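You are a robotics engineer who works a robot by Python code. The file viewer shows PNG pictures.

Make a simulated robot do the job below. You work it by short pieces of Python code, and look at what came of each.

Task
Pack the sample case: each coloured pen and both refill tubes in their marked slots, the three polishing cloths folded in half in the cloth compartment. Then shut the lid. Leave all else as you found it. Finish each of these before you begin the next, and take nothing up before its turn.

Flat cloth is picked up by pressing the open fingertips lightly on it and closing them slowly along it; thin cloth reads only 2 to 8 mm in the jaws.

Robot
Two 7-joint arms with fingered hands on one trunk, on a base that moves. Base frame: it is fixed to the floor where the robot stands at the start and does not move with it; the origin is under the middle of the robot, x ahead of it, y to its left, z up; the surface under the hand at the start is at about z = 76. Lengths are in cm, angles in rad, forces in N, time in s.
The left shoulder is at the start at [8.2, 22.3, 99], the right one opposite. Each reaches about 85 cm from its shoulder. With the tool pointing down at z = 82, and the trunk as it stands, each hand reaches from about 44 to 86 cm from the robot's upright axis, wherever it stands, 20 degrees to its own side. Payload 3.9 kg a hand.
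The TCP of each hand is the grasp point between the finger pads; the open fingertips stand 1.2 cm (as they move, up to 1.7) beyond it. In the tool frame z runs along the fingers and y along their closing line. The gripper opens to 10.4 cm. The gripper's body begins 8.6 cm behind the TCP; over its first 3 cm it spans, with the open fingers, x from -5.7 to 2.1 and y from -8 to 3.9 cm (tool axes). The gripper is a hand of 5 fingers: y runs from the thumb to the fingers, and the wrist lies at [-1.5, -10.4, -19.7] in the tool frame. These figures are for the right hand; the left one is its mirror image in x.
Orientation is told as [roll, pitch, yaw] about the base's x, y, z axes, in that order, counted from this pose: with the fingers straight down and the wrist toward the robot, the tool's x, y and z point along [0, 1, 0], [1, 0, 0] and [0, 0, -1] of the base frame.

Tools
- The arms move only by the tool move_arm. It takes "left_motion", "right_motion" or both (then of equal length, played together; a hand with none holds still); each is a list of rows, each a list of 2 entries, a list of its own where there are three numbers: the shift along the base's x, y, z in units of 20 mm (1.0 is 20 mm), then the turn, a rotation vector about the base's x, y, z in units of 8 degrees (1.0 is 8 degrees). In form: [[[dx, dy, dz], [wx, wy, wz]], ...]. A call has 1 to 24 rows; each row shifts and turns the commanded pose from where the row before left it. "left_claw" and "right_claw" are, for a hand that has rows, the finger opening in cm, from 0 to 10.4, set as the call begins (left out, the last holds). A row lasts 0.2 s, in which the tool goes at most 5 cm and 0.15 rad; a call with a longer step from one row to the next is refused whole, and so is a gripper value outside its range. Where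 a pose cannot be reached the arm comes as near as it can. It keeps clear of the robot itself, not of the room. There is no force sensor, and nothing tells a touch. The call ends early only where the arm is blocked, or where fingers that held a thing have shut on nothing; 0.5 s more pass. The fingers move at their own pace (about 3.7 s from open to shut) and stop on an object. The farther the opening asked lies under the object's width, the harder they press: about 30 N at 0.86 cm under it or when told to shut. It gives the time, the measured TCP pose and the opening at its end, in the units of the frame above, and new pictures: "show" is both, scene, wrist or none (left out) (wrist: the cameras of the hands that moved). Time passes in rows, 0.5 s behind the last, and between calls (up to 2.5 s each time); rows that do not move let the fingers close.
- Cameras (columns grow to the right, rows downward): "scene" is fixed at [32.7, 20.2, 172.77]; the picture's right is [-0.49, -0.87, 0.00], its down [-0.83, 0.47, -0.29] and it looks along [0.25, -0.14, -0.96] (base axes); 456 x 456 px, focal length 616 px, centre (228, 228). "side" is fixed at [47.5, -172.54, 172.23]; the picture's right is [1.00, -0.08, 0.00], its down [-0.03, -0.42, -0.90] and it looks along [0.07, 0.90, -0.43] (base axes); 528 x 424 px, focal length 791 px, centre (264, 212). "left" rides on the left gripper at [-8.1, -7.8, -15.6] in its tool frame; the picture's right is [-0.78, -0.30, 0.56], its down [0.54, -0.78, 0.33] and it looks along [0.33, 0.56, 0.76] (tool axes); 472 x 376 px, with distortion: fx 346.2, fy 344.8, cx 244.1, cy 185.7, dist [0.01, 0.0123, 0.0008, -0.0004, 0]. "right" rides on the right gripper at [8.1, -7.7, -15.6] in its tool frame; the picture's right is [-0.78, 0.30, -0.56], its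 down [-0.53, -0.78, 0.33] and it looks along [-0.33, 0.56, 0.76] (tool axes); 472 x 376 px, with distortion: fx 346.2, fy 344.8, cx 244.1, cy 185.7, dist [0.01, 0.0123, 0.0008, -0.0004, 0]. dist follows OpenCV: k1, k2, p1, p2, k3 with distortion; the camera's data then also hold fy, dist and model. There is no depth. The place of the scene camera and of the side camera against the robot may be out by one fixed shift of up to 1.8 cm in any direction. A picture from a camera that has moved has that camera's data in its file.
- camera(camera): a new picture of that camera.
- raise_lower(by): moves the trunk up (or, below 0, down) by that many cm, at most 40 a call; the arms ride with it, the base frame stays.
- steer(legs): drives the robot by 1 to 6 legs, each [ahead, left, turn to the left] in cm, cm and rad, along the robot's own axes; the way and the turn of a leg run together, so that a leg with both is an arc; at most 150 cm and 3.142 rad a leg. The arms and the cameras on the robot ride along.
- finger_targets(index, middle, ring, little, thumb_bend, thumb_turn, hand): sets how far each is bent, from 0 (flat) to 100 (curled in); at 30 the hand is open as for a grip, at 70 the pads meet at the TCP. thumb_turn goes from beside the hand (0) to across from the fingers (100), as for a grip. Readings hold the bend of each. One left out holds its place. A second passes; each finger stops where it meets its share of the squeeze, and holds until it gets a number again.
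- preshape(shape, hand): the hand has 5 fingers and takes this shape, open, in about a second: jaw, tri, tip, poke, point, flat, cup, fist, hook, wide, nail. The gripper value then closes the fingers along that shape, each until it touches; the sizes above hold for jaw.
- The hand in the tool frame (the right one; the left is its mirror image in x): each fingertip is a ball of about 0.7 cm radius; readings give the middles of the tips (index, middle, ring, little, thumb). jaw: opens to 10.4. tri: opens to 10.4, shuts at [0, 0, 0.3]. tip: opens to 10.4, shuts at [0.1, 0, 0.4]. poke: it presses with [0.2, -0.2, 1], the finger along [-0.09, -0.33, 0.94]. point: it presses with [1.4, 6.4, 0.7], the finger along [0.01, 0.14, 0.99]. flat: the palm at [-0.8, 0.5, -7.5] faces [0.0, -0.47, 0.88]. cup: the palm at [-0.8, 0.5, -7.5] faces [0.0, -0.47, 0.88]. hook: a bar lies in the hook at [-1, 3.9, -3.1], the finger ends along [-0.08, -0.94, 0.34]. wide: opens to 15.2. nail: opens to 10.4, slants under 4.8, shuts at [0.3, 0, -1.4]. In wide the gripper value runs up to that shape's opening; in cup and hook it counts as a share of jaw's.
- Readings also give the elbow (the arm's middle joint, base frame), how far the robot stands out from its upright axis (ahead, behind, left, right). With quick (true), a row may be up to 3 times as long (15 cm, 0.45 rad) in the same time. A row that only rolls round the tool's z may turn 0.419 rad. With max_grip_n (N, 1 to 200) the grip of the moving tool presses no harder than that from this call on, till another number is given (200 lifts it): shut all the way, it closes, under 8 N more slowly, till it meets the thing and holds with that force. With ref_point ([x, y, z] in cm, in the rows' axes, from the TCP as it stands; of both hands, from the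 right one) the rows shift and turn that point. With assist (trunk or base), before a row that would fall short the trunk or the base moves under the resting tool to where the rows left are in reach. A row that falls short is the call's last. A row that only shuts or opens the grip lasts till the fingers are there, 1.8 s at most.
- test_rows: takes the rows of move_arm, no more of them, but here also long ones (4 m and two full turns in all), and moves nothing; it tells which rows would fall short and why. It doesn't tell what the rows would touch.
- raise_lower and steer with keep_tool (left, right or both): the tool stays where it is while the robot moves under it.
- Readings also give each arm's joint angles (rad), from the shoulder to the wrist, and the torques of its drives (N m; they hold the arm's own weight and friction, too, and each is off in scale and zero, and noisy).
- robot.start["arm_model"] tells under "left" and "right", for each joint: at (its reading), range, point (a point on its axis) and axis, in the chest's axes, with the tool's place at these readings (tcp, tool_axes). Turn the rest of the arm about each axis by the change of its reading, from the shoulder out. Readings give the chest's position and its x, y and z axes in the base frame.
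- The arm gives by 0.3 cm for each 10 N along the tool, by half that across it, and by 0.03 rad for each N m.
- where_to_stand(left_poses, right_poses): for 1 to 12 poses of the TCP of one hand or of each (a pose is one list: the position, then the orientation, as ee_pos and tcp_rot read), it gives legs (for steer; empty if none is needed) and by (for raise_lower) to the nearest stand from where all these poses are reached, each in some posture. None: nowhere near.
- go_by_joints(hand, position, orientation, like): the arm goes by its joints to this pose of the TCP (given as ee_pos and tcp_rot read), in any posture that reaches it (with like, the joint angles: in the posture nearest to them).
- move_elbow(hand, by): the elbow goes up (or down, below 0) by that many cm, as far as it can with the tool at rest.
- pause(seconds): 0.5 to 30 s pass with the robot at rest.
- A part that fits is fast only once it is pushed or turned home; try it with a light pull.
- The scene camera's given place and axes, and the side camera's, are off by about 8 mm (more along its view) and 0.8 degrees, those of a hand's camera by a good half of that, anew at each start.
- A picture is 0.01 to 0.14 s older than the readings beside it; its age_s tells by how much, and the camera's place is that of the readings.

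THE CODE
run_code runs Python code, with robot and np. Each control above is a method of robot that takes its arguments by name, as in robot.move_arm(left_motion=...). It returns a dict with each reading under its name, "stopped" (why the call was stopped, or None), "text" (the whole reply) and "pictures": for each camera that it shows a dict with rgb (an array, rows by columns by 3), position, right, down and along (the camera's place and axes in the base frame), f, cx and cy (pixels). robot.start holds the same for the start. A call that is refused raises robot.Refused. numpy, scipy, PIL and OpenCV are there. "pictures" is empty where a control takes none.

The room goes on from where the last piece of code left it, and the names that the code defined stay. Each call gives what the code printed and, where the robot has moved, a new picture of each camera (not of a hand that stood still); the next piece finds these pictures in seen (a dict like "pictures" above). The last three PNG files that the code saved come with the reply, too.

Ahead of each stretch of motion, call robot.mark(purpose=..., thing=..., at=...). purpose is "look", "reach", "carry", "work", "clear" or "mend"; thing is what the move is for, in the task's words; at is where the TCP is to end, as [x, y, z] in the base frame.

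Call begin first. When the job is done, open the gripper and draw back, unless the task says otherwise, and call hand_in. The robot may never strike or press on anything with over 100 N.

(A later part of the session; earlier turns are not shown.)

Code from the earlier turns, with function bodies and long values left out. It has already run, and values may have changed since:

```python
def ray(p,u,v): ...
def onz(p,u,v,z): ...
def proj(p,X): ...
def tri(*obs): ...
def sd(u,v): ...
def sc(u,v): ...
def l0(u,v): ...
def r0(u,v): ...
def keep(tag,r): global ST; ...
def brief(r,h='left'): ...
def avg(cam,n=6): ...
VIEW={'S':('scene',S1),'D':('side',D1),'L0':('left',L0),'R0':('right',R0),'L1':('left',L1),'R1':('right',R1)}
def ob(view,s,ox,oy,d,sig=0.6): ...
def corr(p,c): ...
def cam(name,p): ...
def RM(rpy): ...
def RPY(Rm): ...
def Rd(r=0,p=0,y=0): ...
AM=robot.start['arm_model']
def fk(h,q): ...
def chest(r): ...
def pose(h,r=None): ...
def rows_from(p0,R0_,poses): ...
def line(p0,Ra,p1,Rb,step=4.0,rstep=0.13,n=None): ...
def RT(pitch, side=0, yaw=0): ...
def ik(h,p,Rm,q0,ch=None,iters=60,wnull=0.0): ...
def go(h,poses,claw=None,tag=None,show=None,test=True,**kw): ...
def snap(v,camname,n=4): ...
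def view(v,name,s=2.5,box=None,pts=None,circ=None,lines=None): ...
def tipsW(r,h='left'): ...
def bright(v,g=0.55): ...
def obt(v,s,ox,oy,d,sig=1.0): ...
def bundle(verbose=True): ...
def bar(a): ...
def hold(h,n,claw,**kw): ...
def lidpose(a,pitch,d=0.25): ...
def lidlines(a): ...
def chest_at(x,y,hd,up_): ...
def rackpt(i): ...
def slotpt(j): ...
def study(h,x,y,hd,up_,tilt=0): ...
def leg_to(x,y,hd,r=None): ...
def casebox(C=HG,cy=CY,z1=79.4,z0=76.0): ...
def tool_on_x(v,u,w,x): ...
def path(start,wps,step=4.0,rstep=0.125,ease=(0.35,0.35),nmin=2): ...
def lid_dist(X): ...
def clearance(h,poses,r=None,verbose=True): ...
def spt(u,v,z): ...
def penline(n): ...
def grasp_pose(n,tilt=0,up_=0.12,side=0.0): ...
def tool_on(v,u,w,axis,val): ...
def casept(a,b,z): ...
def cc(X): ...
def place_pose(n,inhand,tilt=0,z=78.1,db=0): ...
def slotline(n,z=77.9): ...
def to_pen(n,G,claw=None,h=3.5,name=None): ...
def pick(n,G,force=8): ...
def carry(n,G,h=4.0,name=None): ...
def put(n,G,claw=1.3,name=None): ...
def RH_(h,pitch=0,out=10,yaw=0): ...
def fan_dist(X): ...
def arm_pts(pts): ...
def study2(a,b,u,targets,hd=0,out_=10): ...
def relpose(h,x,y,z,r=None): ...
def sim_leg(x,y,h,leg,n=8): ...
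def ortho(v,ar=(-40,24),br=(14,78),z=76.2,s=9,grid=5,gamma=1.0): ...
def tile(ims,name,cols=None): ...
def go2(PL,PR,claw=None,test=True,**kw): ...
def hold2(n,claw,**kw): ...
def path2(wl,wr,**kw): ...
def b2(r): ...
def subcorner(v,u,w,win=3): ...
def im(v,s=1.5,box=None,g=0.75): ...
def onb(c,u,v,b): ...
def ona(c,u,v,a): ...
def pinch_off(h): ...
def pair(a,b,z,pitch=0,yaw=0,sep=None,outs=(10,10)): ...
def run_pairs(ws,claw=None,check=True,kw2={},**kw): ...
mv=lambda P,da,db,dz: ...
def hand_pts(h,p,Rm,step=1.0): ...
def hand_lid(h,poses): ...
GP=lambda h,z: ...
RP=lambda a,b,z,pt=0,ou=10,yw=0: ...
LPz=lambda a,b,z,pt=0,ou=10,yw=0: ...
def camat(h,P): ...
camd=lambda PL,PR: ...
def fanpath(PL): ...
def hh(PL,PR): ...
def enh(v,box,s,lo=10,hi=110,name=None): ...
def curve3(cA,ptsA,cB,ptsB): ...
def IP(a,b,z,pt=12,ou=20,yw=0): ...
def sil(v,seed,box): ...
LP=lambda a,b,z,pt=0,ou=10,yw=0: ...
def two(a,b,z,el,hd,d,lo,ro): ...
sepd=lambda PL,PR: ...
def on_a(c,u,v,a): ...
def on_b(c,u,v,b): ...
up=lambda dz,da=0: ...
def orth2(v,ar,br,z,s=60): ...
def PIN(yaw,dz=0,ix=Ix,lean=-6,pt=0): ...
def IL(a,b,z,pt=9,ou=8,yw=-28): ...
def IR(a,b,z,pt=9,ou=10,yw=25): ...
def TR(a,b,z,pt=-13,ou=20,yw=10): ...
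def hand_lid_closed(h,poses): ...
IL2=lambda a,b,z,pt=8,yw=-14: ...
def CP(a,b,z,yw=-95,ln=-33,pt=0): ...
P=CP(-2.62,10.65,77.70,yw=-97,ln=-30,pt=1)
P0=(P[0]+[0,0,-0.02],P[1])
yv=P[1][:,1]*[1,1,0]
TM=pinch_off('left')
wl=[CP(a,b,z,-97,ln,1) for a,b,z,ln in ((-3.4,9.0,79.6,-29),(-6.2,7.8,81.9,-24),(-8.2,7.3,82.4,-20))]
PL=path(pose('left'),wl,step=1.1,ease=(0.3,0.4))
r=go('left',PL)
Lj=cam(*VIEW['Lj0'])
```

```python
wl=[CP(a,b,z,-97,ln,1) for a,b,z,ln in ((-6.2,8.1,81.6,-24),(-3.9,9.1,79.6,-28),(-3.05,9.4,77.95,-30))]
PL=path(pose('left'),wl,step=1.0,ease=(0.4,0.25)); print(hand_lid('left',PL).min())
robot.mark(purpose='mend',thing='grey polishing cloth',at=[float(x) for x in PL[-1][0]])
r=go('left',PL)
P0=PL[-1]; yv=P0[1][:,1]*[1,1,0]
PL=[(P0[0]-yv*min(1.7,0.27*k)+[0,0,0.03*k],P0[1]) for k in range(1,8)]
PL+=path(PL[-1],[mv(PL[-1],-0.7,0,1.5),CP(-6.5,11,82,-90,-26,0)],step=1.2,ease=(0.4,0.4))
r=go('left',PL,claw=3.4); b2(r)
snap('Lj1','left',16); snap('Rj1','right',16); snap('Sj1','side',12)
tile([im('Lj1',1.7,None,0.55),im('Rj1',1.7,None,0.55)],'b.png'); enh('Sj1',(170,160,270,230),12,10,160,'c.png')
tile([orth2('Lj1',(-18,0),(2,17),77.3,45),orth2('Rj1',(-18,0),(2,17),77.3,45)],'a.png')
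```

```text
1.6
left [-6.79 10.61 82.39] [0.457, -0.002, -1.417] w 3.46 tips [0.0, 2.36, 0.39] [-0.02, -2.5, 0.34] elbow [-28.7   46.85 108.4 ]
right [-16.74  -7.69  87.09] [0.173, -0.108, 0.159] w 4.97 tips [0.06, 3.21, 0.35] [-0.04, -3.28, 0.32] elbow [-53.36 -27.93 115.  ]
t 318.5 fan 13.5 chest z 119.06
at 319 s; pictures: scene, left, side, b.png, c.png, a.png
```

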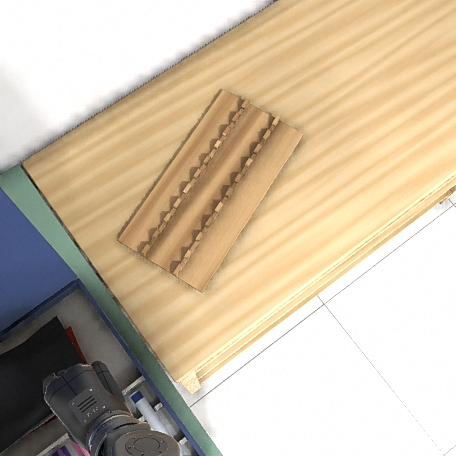

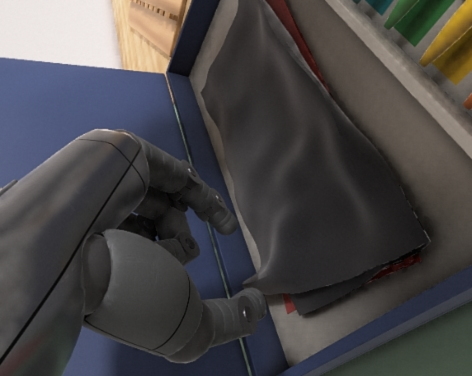

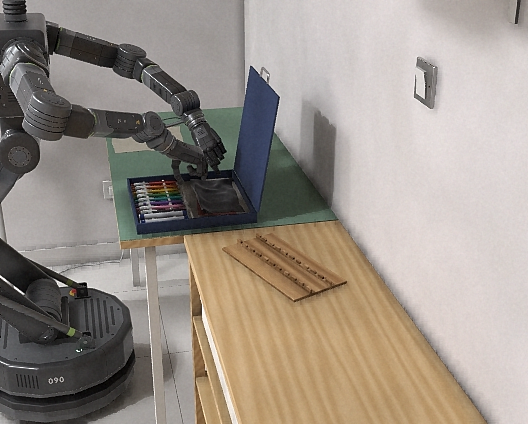

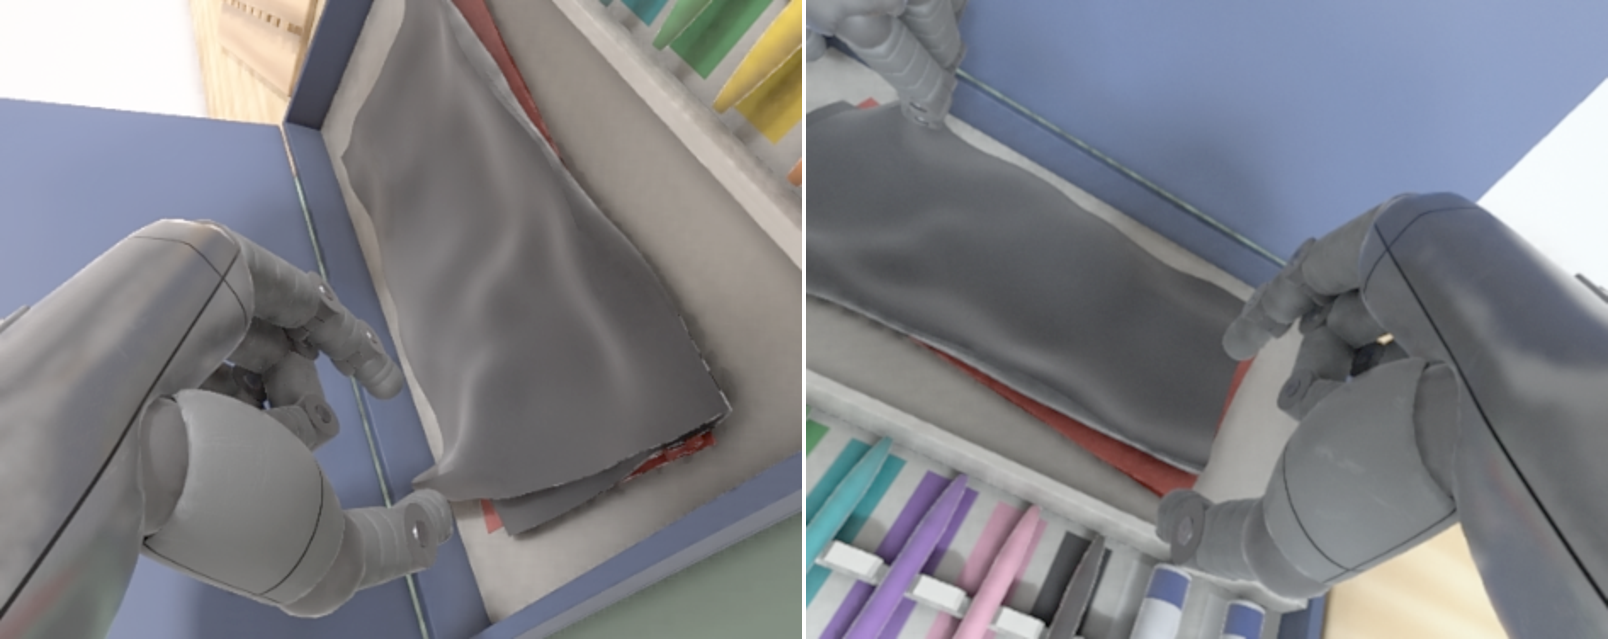

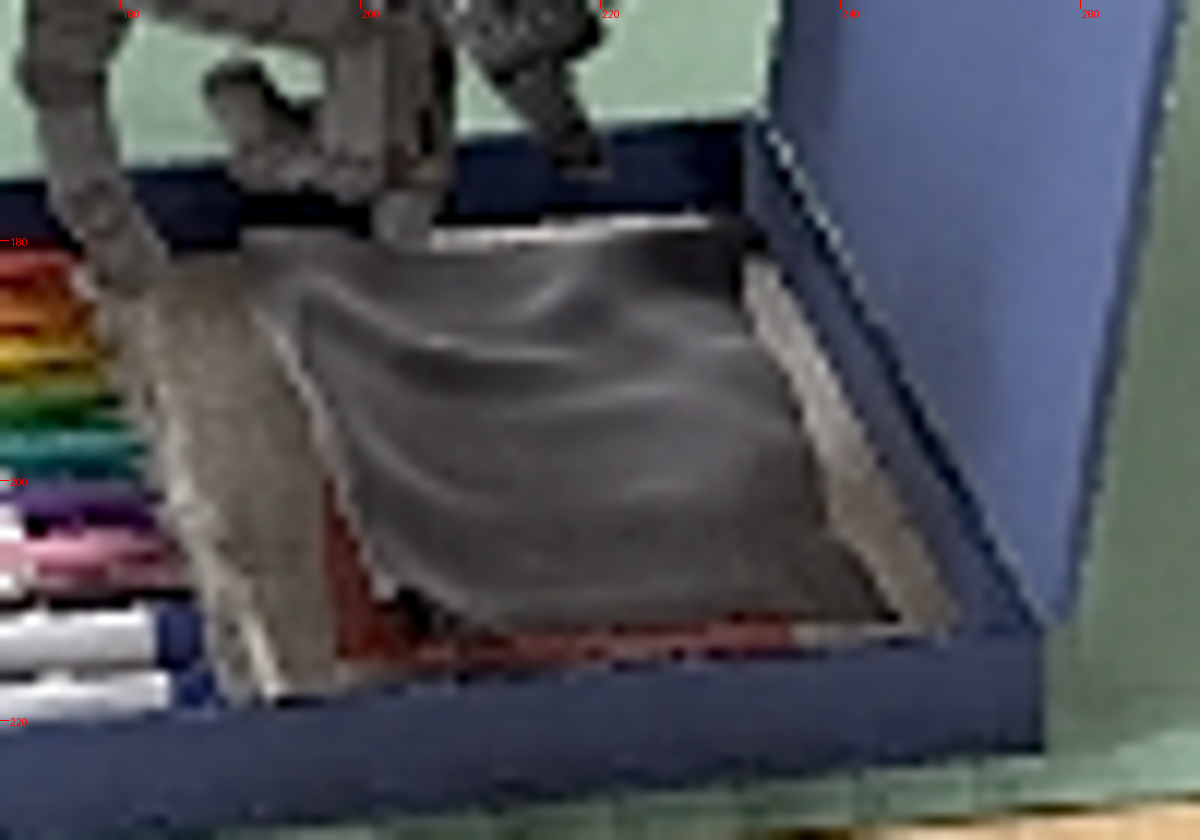

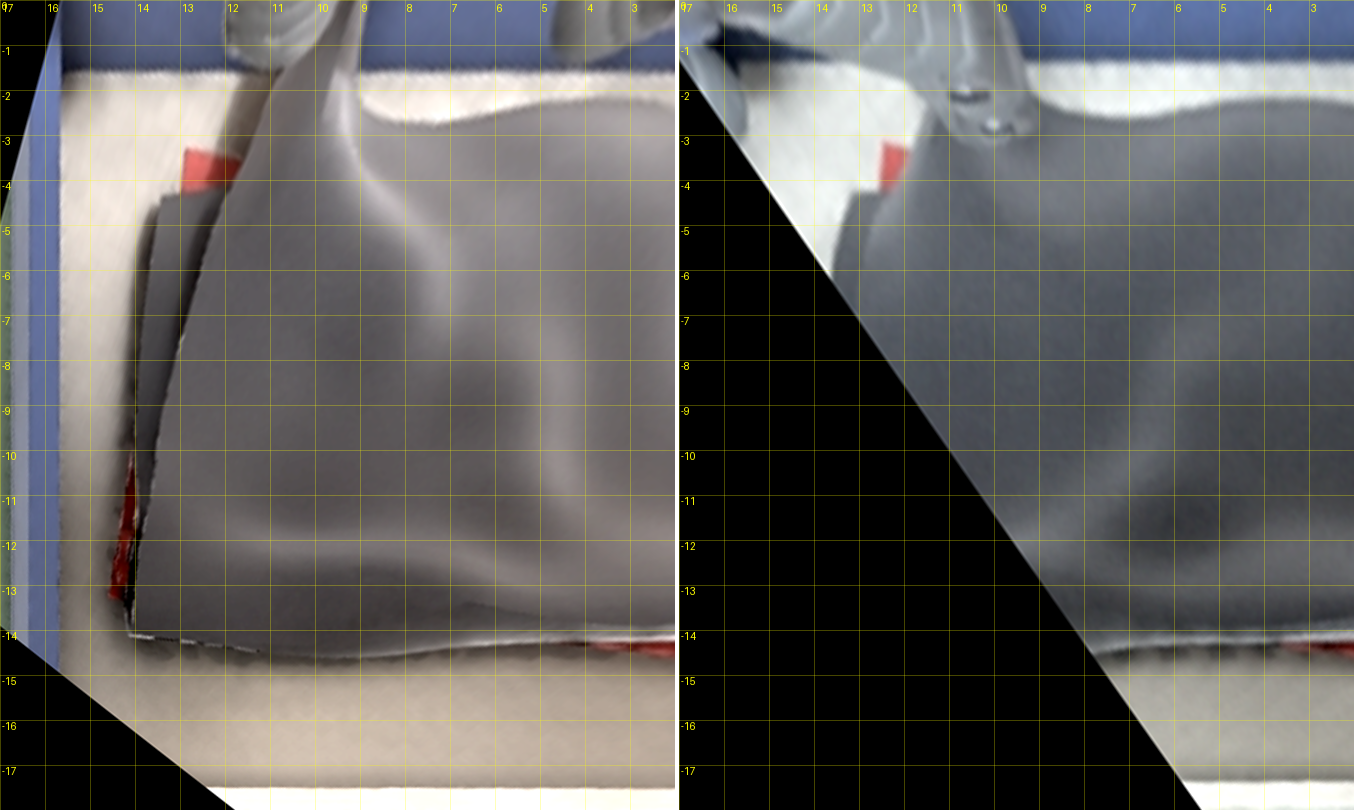

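```python
snap('Lj1','left',24); snap('Rj1','right',24); snap('Sj1','side',48)
tile([enh('Lj1',(225,235,325,330),8,10,140),enh('Rj1',(25,40,105,110),9,10,140)],'a.png')
enh('Sj1',(210,168,245,198),26,10,130,'c.png')
La,Ra,Sa=cam(*VIEW['Lj1']),cam(*VIEW['Rj1']),cam(*VIEW['Sj1'])
X,e=tri((La,243,283),(Sa,233,179.5)); print(cc(X),e)
```

```text
[-1.73  9.78 78.75] [0.06, 0.06]
at 319 s; pictures: a.png, c.png
```

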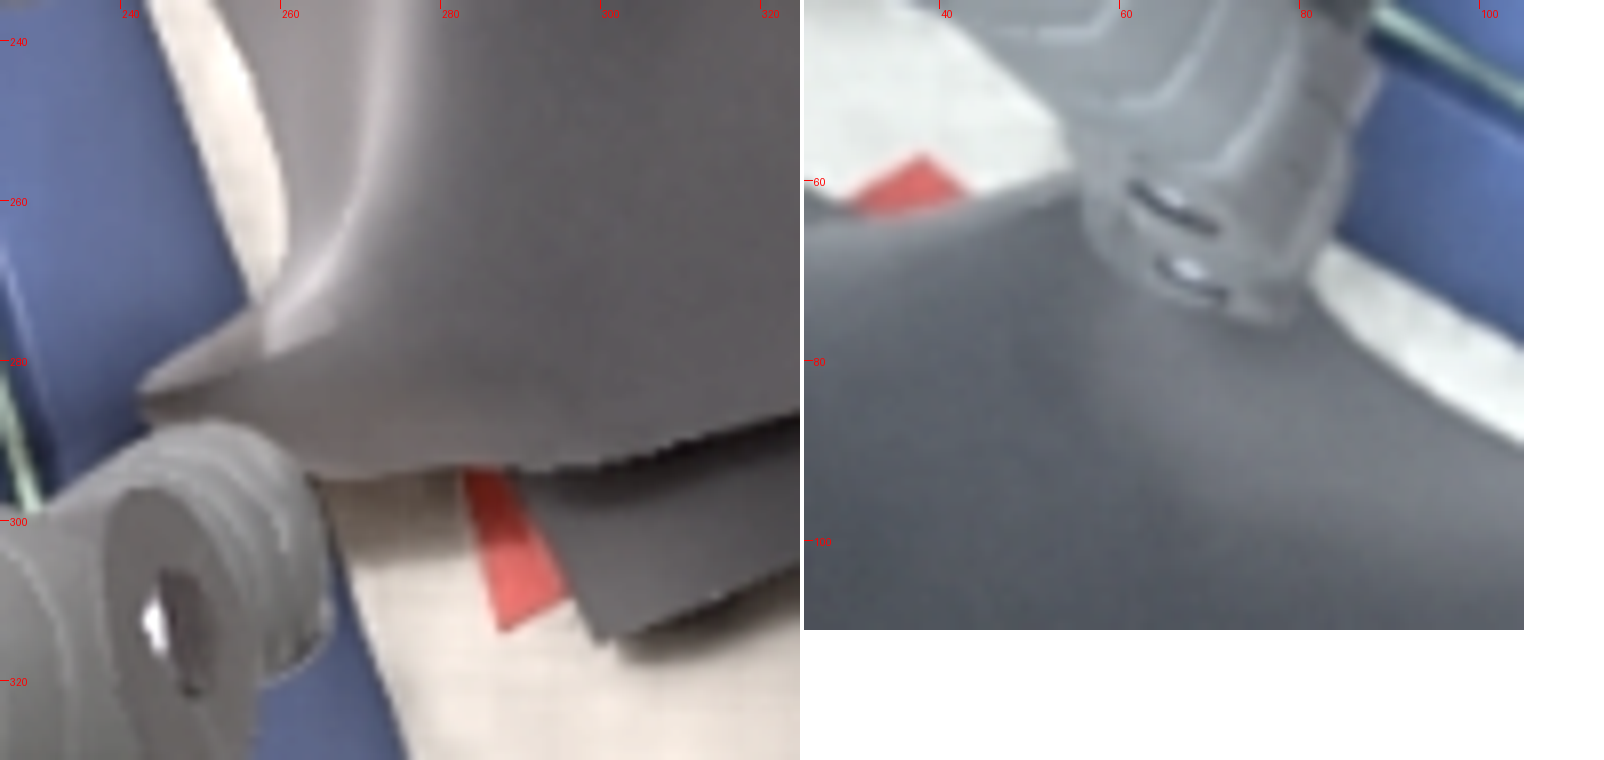

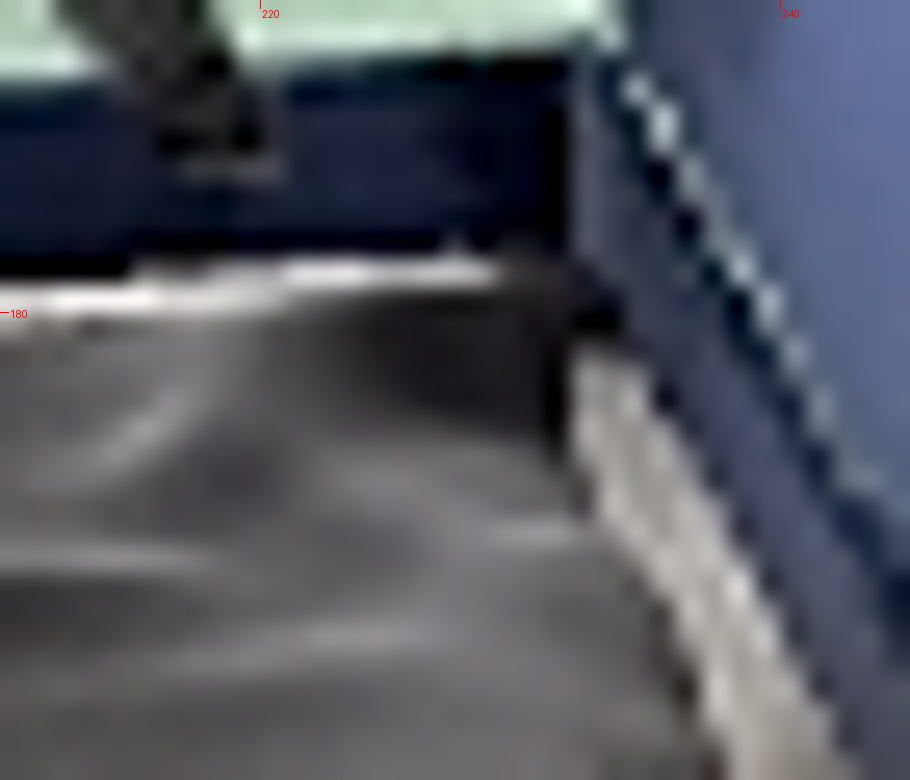

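```python
IXC=np.array([-0.12,0.25,0.45])
def CI(a,b,z,yw=-90,ln=-27,pt=18): Rm=RH_('left',pt,ln,yw); return (casept(a,b,z)-Rm@IXC,Rm)
P=CI(-3.6,12.3,81.2); PL=path(pose('left'),[P],step=1.0,rstep=0.06,nmin=7); print(len(PL),hand_lid_closed('left',PL+[CI(-2.3,11,77.6)]),hh(PL,[pose('right')]*len(PL)))
robot.mark(purpose='mend',thing='grey polishing cloth',at=[float(x) for x in CI(-2.4,11,77.7)[0]])
r=go('left',PL,claw=0); print(np.round([cc(x) for x in tipsW(r)[[0,4]]],2).tolist(),r['left_fingertips'][0])
snap('Lj2','left',24); snap('Rj2','right',24)
tile([enh('Lj2',(215,170,345,310),6,10,140),enh('Rj2',(15,30,125,120),8,10,140)],'a.png')
```

```text
7 [ 4.6  4.2  3.6  3.   2.5  2.   1.7 -0.1] [14.0, 14.1, 14.2, 14.2, 14.3, 14.4, 14.5]
[[-3.75, 12.17, 81.16], [-3.61, 13.35, 81.69]] [-0.19, 0.41, 0.38]
at 320 s; pictures: scene, left, side, a.png
```

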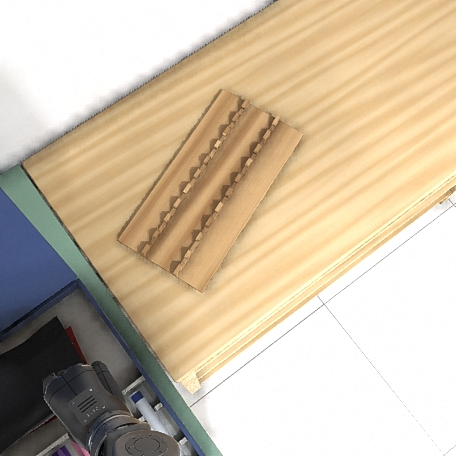

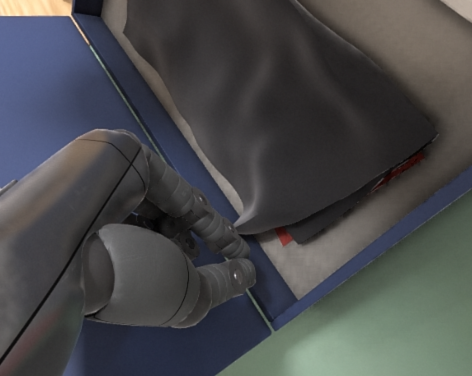

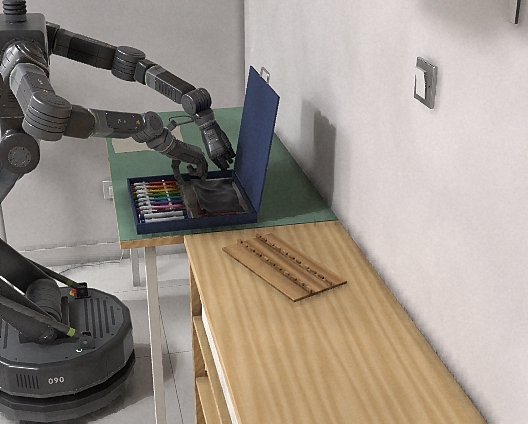

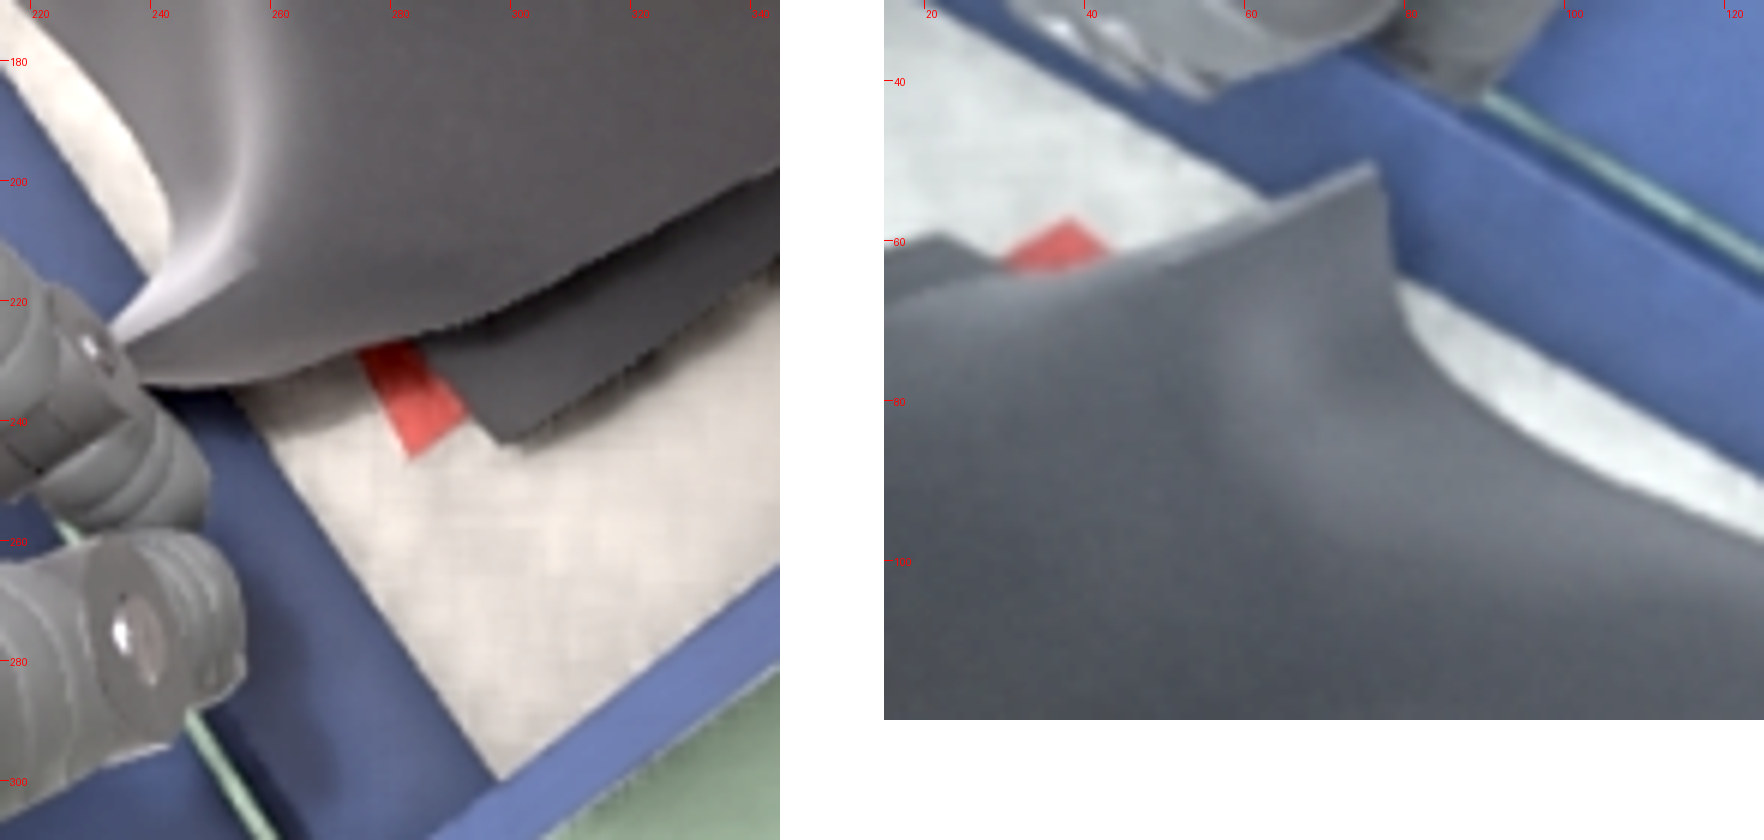

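```python
IXC=np.array(ST['left_fingertips'][0])
Q=lambda a,b,z:CI(a,b,z,-90,-35,16)
PL=path(pose('left'),[Q(-2.7,10.9,79.3),Q(-2.55,10.75,77.75)],step=0.8,rstep=0.05,ease=(0.5,0.3))
DL=[Q(-2.55-0.05*k,10.75+0.35*k,77.62) for k in range(0,7)]
print(hand_lid_closed('left',PL+DL),cc(DL[-1][0]+DL[-1][1]@np.array([0,-0.85,0.35])))
r=go('left',PL+DL[:1]); print(np.round([cc(x) for x in tipsW(r)[[0,4]]],2).tolist(),'dz',pose('left')[0][2]-DL[0][0][2])
snap('Lj3','left',12); 
r=go('left',DL[1:5]); print(np.round([cc(x) for x in tipsW(r)[[0,4]]],2).tolist(),'dz',pose('left')[0][2]-DL[4][0][2])
snap('Lj4','left',12); snap('Rj4','right',12)
tile([enh('Lj3',(215,170,345,310),4.5,10,140),enh('Lj4',(215,170,345,310),4.5,10,140),enh('Rj4',(0,20,125,120),4.5,10,140)],'a.png')
```

```text
[1.7 1.7 1.6 1.5 1.2 1.1 1.  1.  1.1 1.1 1.2 1.2 1.3 1.3] [-2.71 14.02 78.1 ]
[[-2.48, 11.0, 77.64], [-2.28, 11.62, 78.24]] dz 0.03301143943984641
[[-2.79, 12.34, 77.63], [-2.58, 12.97, 78.23]] dz 0.023011439439841297
at 324 s; pictures: scene, left, side, a.png
```

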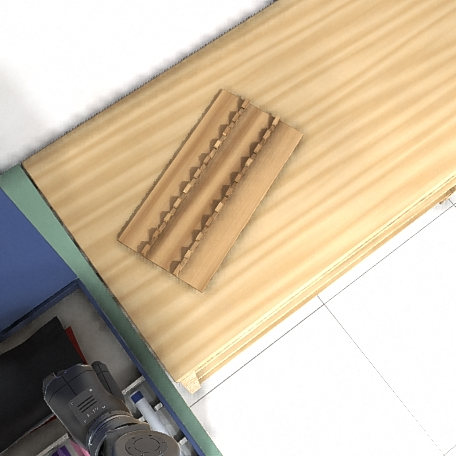

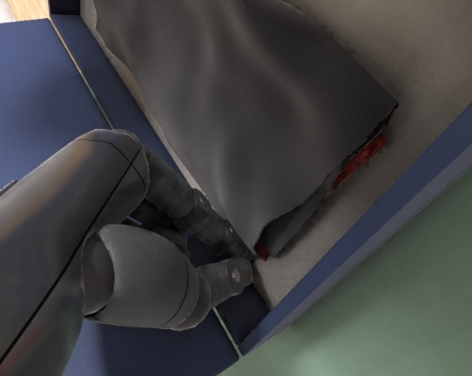

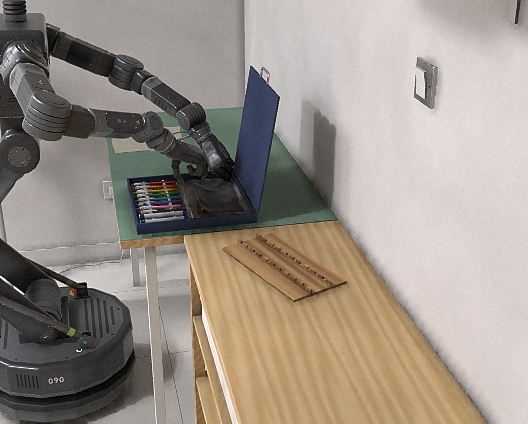

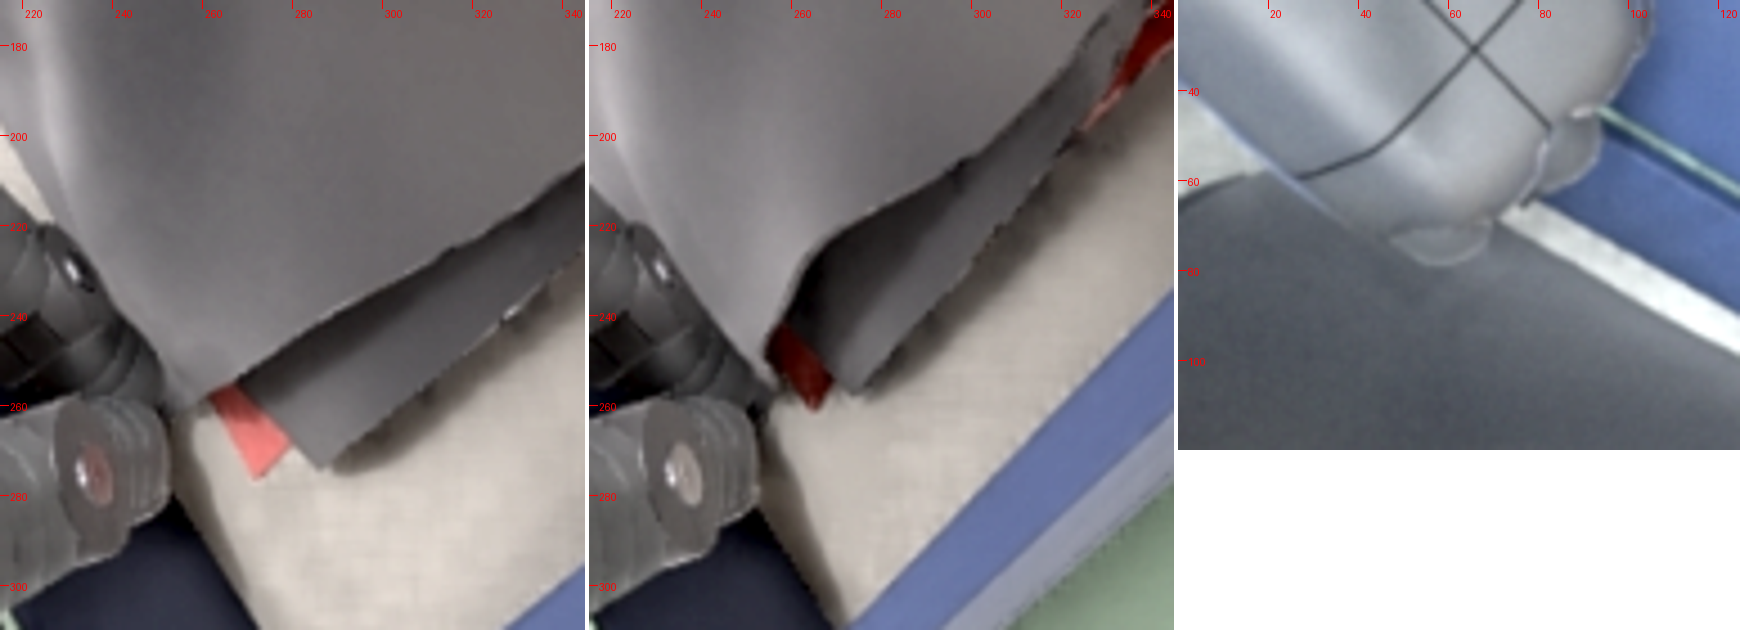

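```python
DL=[Q(-2.85,12.5,77.62),Q(-3.05,12.85,77.66),Q(-3.25,13.05,77.72)]
r=go('left',DL); print(np.round([cc(x) for x in tipsW(r)[[0,4]]],2).tolist())
robot.mark(purpose='clear',thing='grey polishing cloth',at=[float(x) for x in LPz(-12,15,87,-3,0,-45)[0]])
PL=path(pose('left'),[Q(-3.4,12.9,79),CI(-5,13.3,82,-85,-28,12),LPz(-12,15,87,-3,0,-45)],step=1.8,rstep=0.11,ease=(0.3,0.4))
print(len(PL),hand_lid_closed('left',PL).min(),min(hh(PL,[pose('right')]*len(PL))))
r=go('left',PL); b2(r)
snap('Lj5','left',16); snap('Rj5','right',16); snap('Sj5','side',12)
tile([im('Lj5',1.7,None,0.55),im('Rj5',1.7,None,0.55)],'b.png'); enh('Sj5',(170,160,270,230),12,10,160,'c.png')
tile([orth2('Lj5',(-18,0),(2,17),77.3,45),orth2('Rj5',(-18,0),(2,17),77.3,45)],'a.png')
```

```text
[[-3.3, 13.27, 77.65], [-3.1, 13.9, 78.25]]
13 1.9 12.4
left [-11.97  14.99  87.07] [-0.005, -0.052, -0.625] w 0.0 tips [-0.29, 0.49, 0.46] [0.07, -0.81, 0.14] elbow [-30.46  52.39 104.4 ]
right [-16.75  -7.7   87.09] [0.173, -0.108, 0.159] w 4.97 tips [0.06, 3.21, 0.35] [-0.04, -3.28, 0.32] elbow [-53.46 -27.91 114.9 ]
t 328.8 fan 13.5 chest z 118.94
at 329 s; pictures: scene, left, side, b.png, c.png, a.png
```

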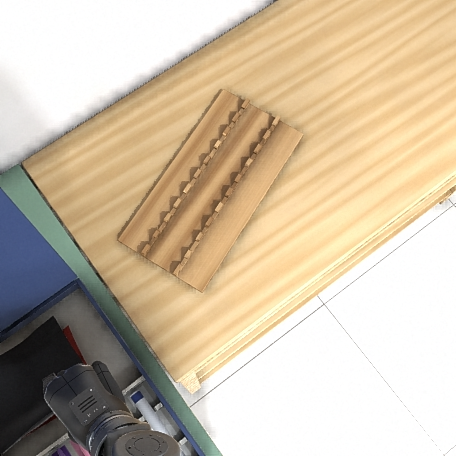

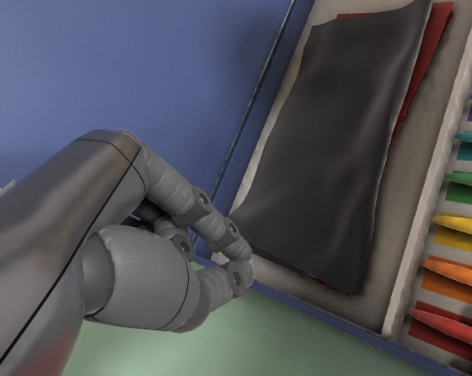

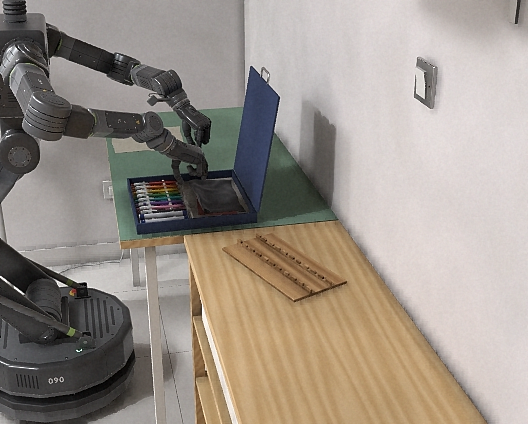

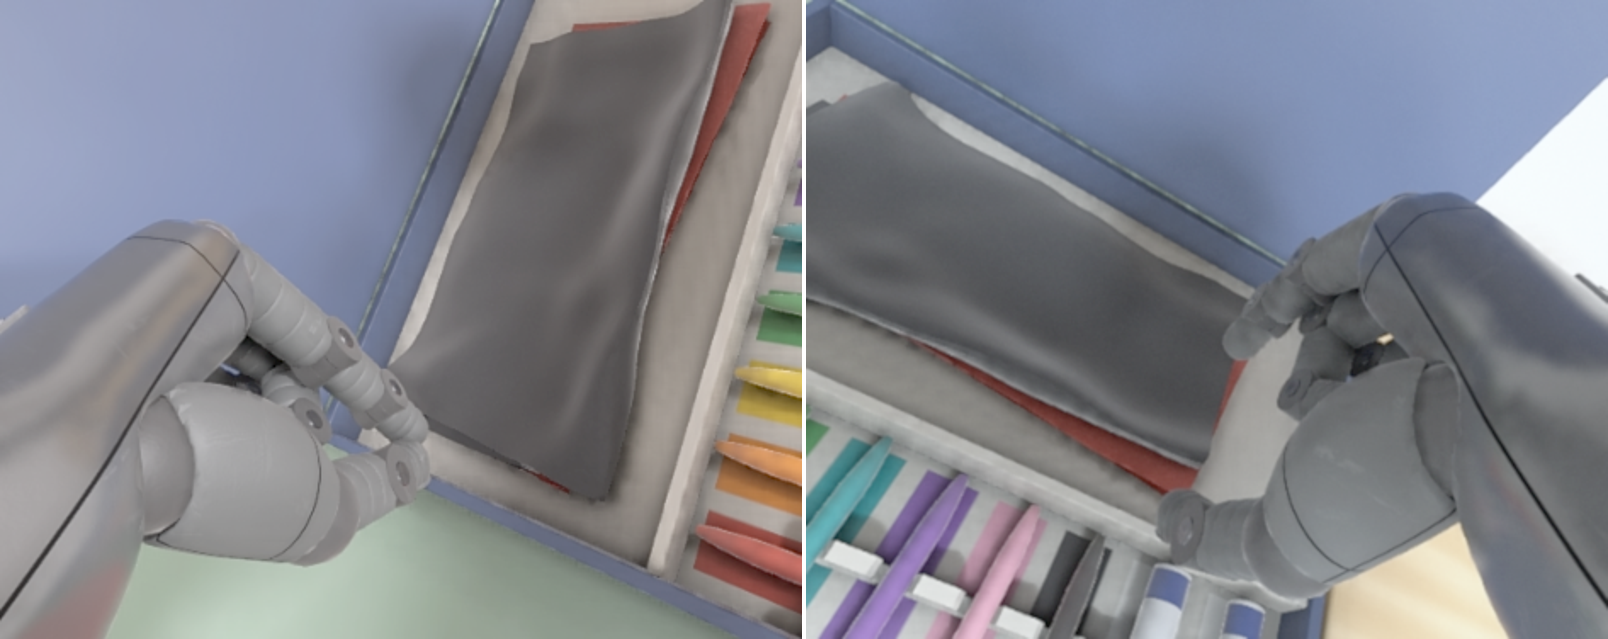

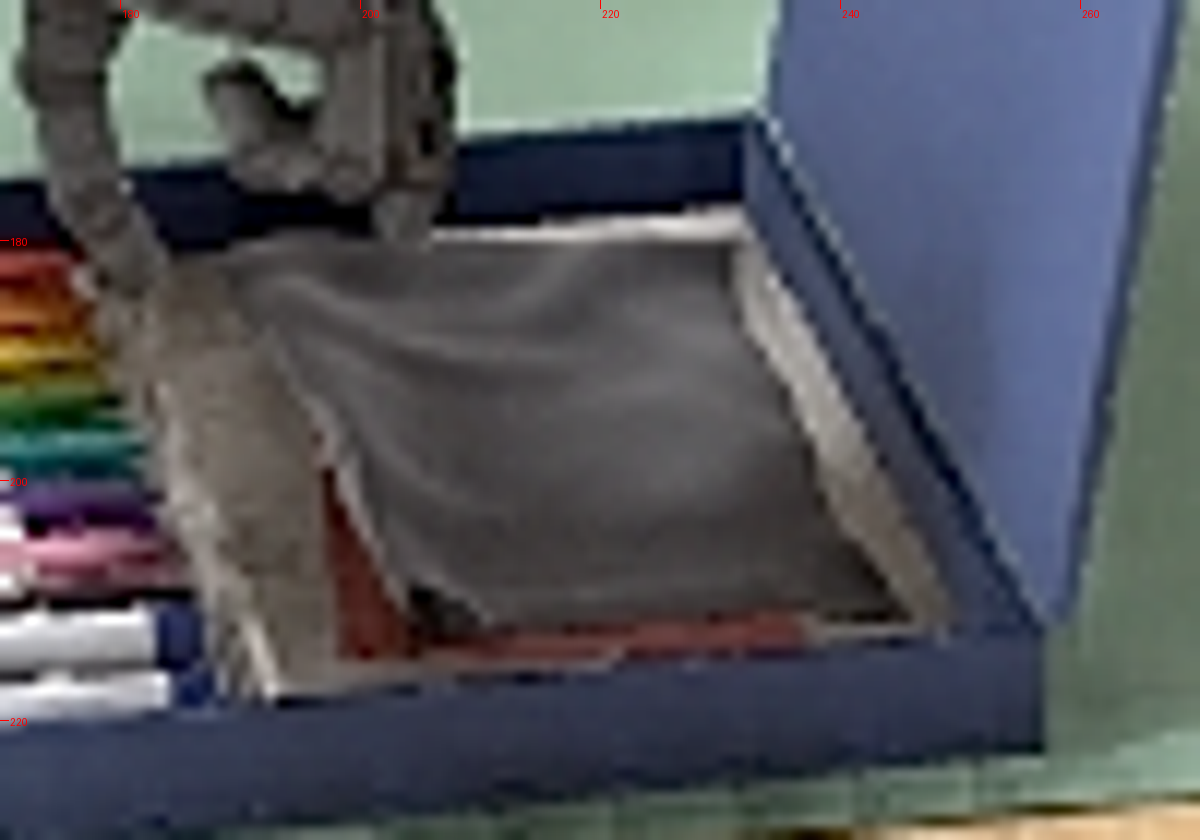

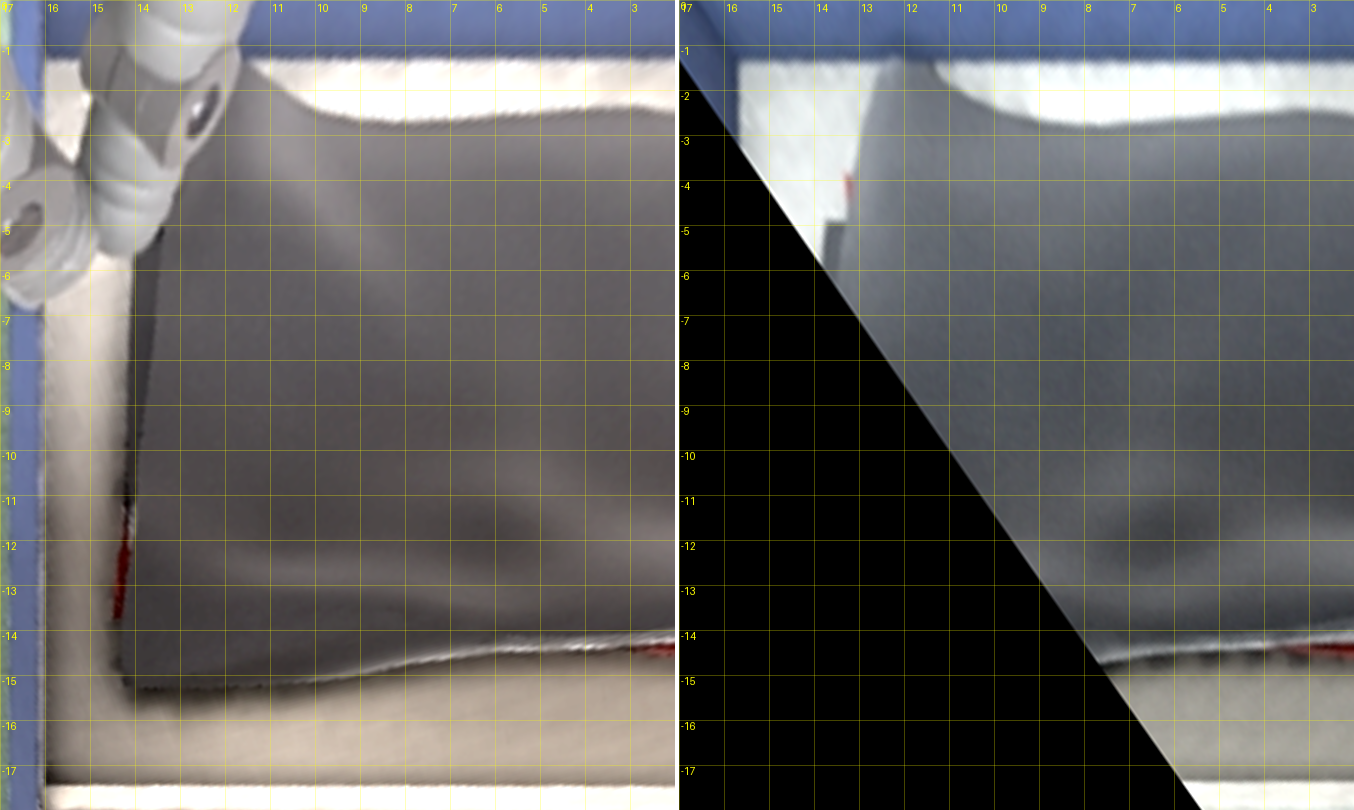

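```python
PINCH=dict(left=(-22.3,70.6),right=(-23.1,50.8)); YW=-2.0; OUT=dict(left=10,right=10)
wl=[LPz(-15,30,91,-2,6,-15),LPz(-20,55,89,0,10,-2),LPz(-23.5,69.5,84,0,10,YW),GP('left',80)]
wr=[RP(-17,6,91,-4,10,0),RP(-20,33,89,0,10,-2),RP(-24,49.5,84,0,10,YW),GP('right',80)]
PL,PR=path2(wl,wr,step=3.8)
print(len(PL),min(hh(PL,PR)),fanpath(PL)); clearance('left',PL); clearance('right',PR)
t=robot.test_rows(left_motion=rows_from(*pose('left'),PL),right_motion=rows_from(*pose('right'),PR)); print(t['text'])
for h,Q_ in (('left',PL),('right',PR)):
    q=np.array(ST[h+'_joint angles'])
    for p,Rm in Q_+[GP(h,77)]: q,ep,er,pts=ik(h,p,Rm,q,chest(ST))
    rg=np.array(AM[h]['range']); print(h,q.round(2),np.minimum(q-rg[:,0],rg[:,1]-q).round(2),[cc(x).round(0).tolist() for x in pts[[1,3,5]]],ep)
print(ST['stands out'],ST['robot x, y, heading'])
```

```text
19 3.7 [13.5, 13.5, 13.2, 12.7, 12.1, 10.9, 9.7, 8.5, 7.3, 6.0, 5.0, 4.2, 3.7, 3.4, 3.4, 3.4, 3.4, 3.2, 3.0]
rows 19 min arm-lid 8.0 at 0 tcp-lid 13.3 lowest arm z 93.7 ik err 0.01
rows 19 min arm-lid 13.5 at 0 tcp-lid 17.8 lowest arm z 93.7 ik err 0.0
every row is in reach
left fingertips at the last pose, as now bent (base frame): [[27.1, 110.9, 79.6], [26.1, 112.8, 85.1], [25.6, 114.6, 85.5], [25.4, 115.9, 85.9], [25.8, 111.1, 79.8]]
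right fingertips at the last pose, as now bent (base frame): [[32.1, 92.0, 79.6], [28.7, 89.8, 84.5], [28.6, 88.0, 85.0], [28.7, 86.8, 85.5], [25.6, 91.2, 79.7]]
left [ 0.57  1.45 -1.2   1.69  1.3  -0.28  0.35] [1.72 1.12 1.37 0.82 1.56 1.73 2.65] [[-60.0, 48.0, 119.0], [-56.0, 81.0, 114.0], [-33.0, 76.0, 96.0]] 0.0008575431214802668
right [ 0.92 -0.32 -1.62  1.18  0.25 -1.38  1.73] [2.05 0.08 0.95 1.14 2.61 0.63 1.27] [[-60.0, 4.0, 119.0], [-36.0, 16.0, 100.0], [-34.0, 46.0, 96.0]] 0.0005588573411661734
[55.0, 36.0, 32.0, 61.0] [-5.1, 61.52, 0.163]
at 329 s; pictures: scene, side
```

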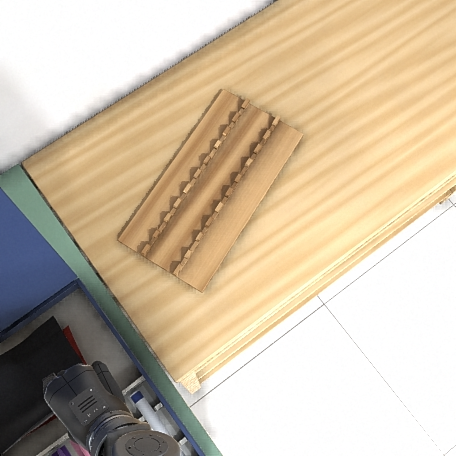

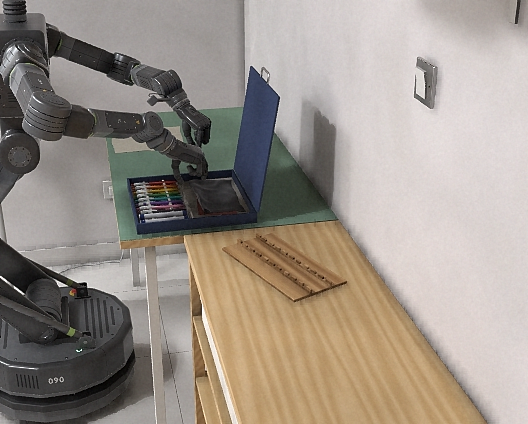

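```python
robot.mark(purpose='reach',thing='cream polishing cloth',at=[float(x) for x in GP('left',77.1)[0]])
PL,PR=path2([LPz(-15,30,91,-2,6,-15),LPz(-20,55,89,0,10,-2),LPz(-22,62,87,0,10,YW)],[RP(-17,6,91,-4,10,0),RP(-20,33,89,0,10,-2),RP(-22.5,41,87,0,10,YW)],step=4.0)
print(fanpath(PL)[-3:])
r=go2(PL,PR,claw=5.0); b2(r); print(r['left_joint angles'],r['right_joint angles'])
snap('Lk0','left',8); snap('Rk0','right',8)
tile([ortho('Lk0',(-40,-4),(42,78),s=18),ortho('Rk0',(-40,-4),(42,78),s=18)],'a.png')
PL,PR=path2([LPz(-22.6,69.3,83.5,0,10,YW),GP('left',80)],[RP(-23.3,49.3,83.5,0,10,YW),GP('right',80)],step=2.5); print(fanpath(PL))
```

```text
[3.5, 3.4, 3.3]
left [-21.98  62.08  86.93] [-0.176, 0.002, 0.115] w 5.04 tips [0.07, 3.38, 0.44] [0.01, -3.3, 0.36] elbow [-56.9   81.33 116.7 ]
right [-22.32  40.77  87.2 ] [0.175, -0.004, 0.12] w 4.97 tips [0.06, 3.21, 0.35] [-0.04, -3.28, 0.32] elbow [-31.24   6.06 102.3 ]
t 333.0 fan 3.2 chest z 118.99
[0.705, 1.517, -1.091, 2.08, 0.977, -0.625, 0.824] [1.061, 0.005, -1.48, 1.759, 0.38, -1.658, 1.693]
[3.2, 3.2, 3.2, 3.2, 3.1, 3.0, 2.9]
at 333 s; pictures: scene, right, left, side, a.png
```

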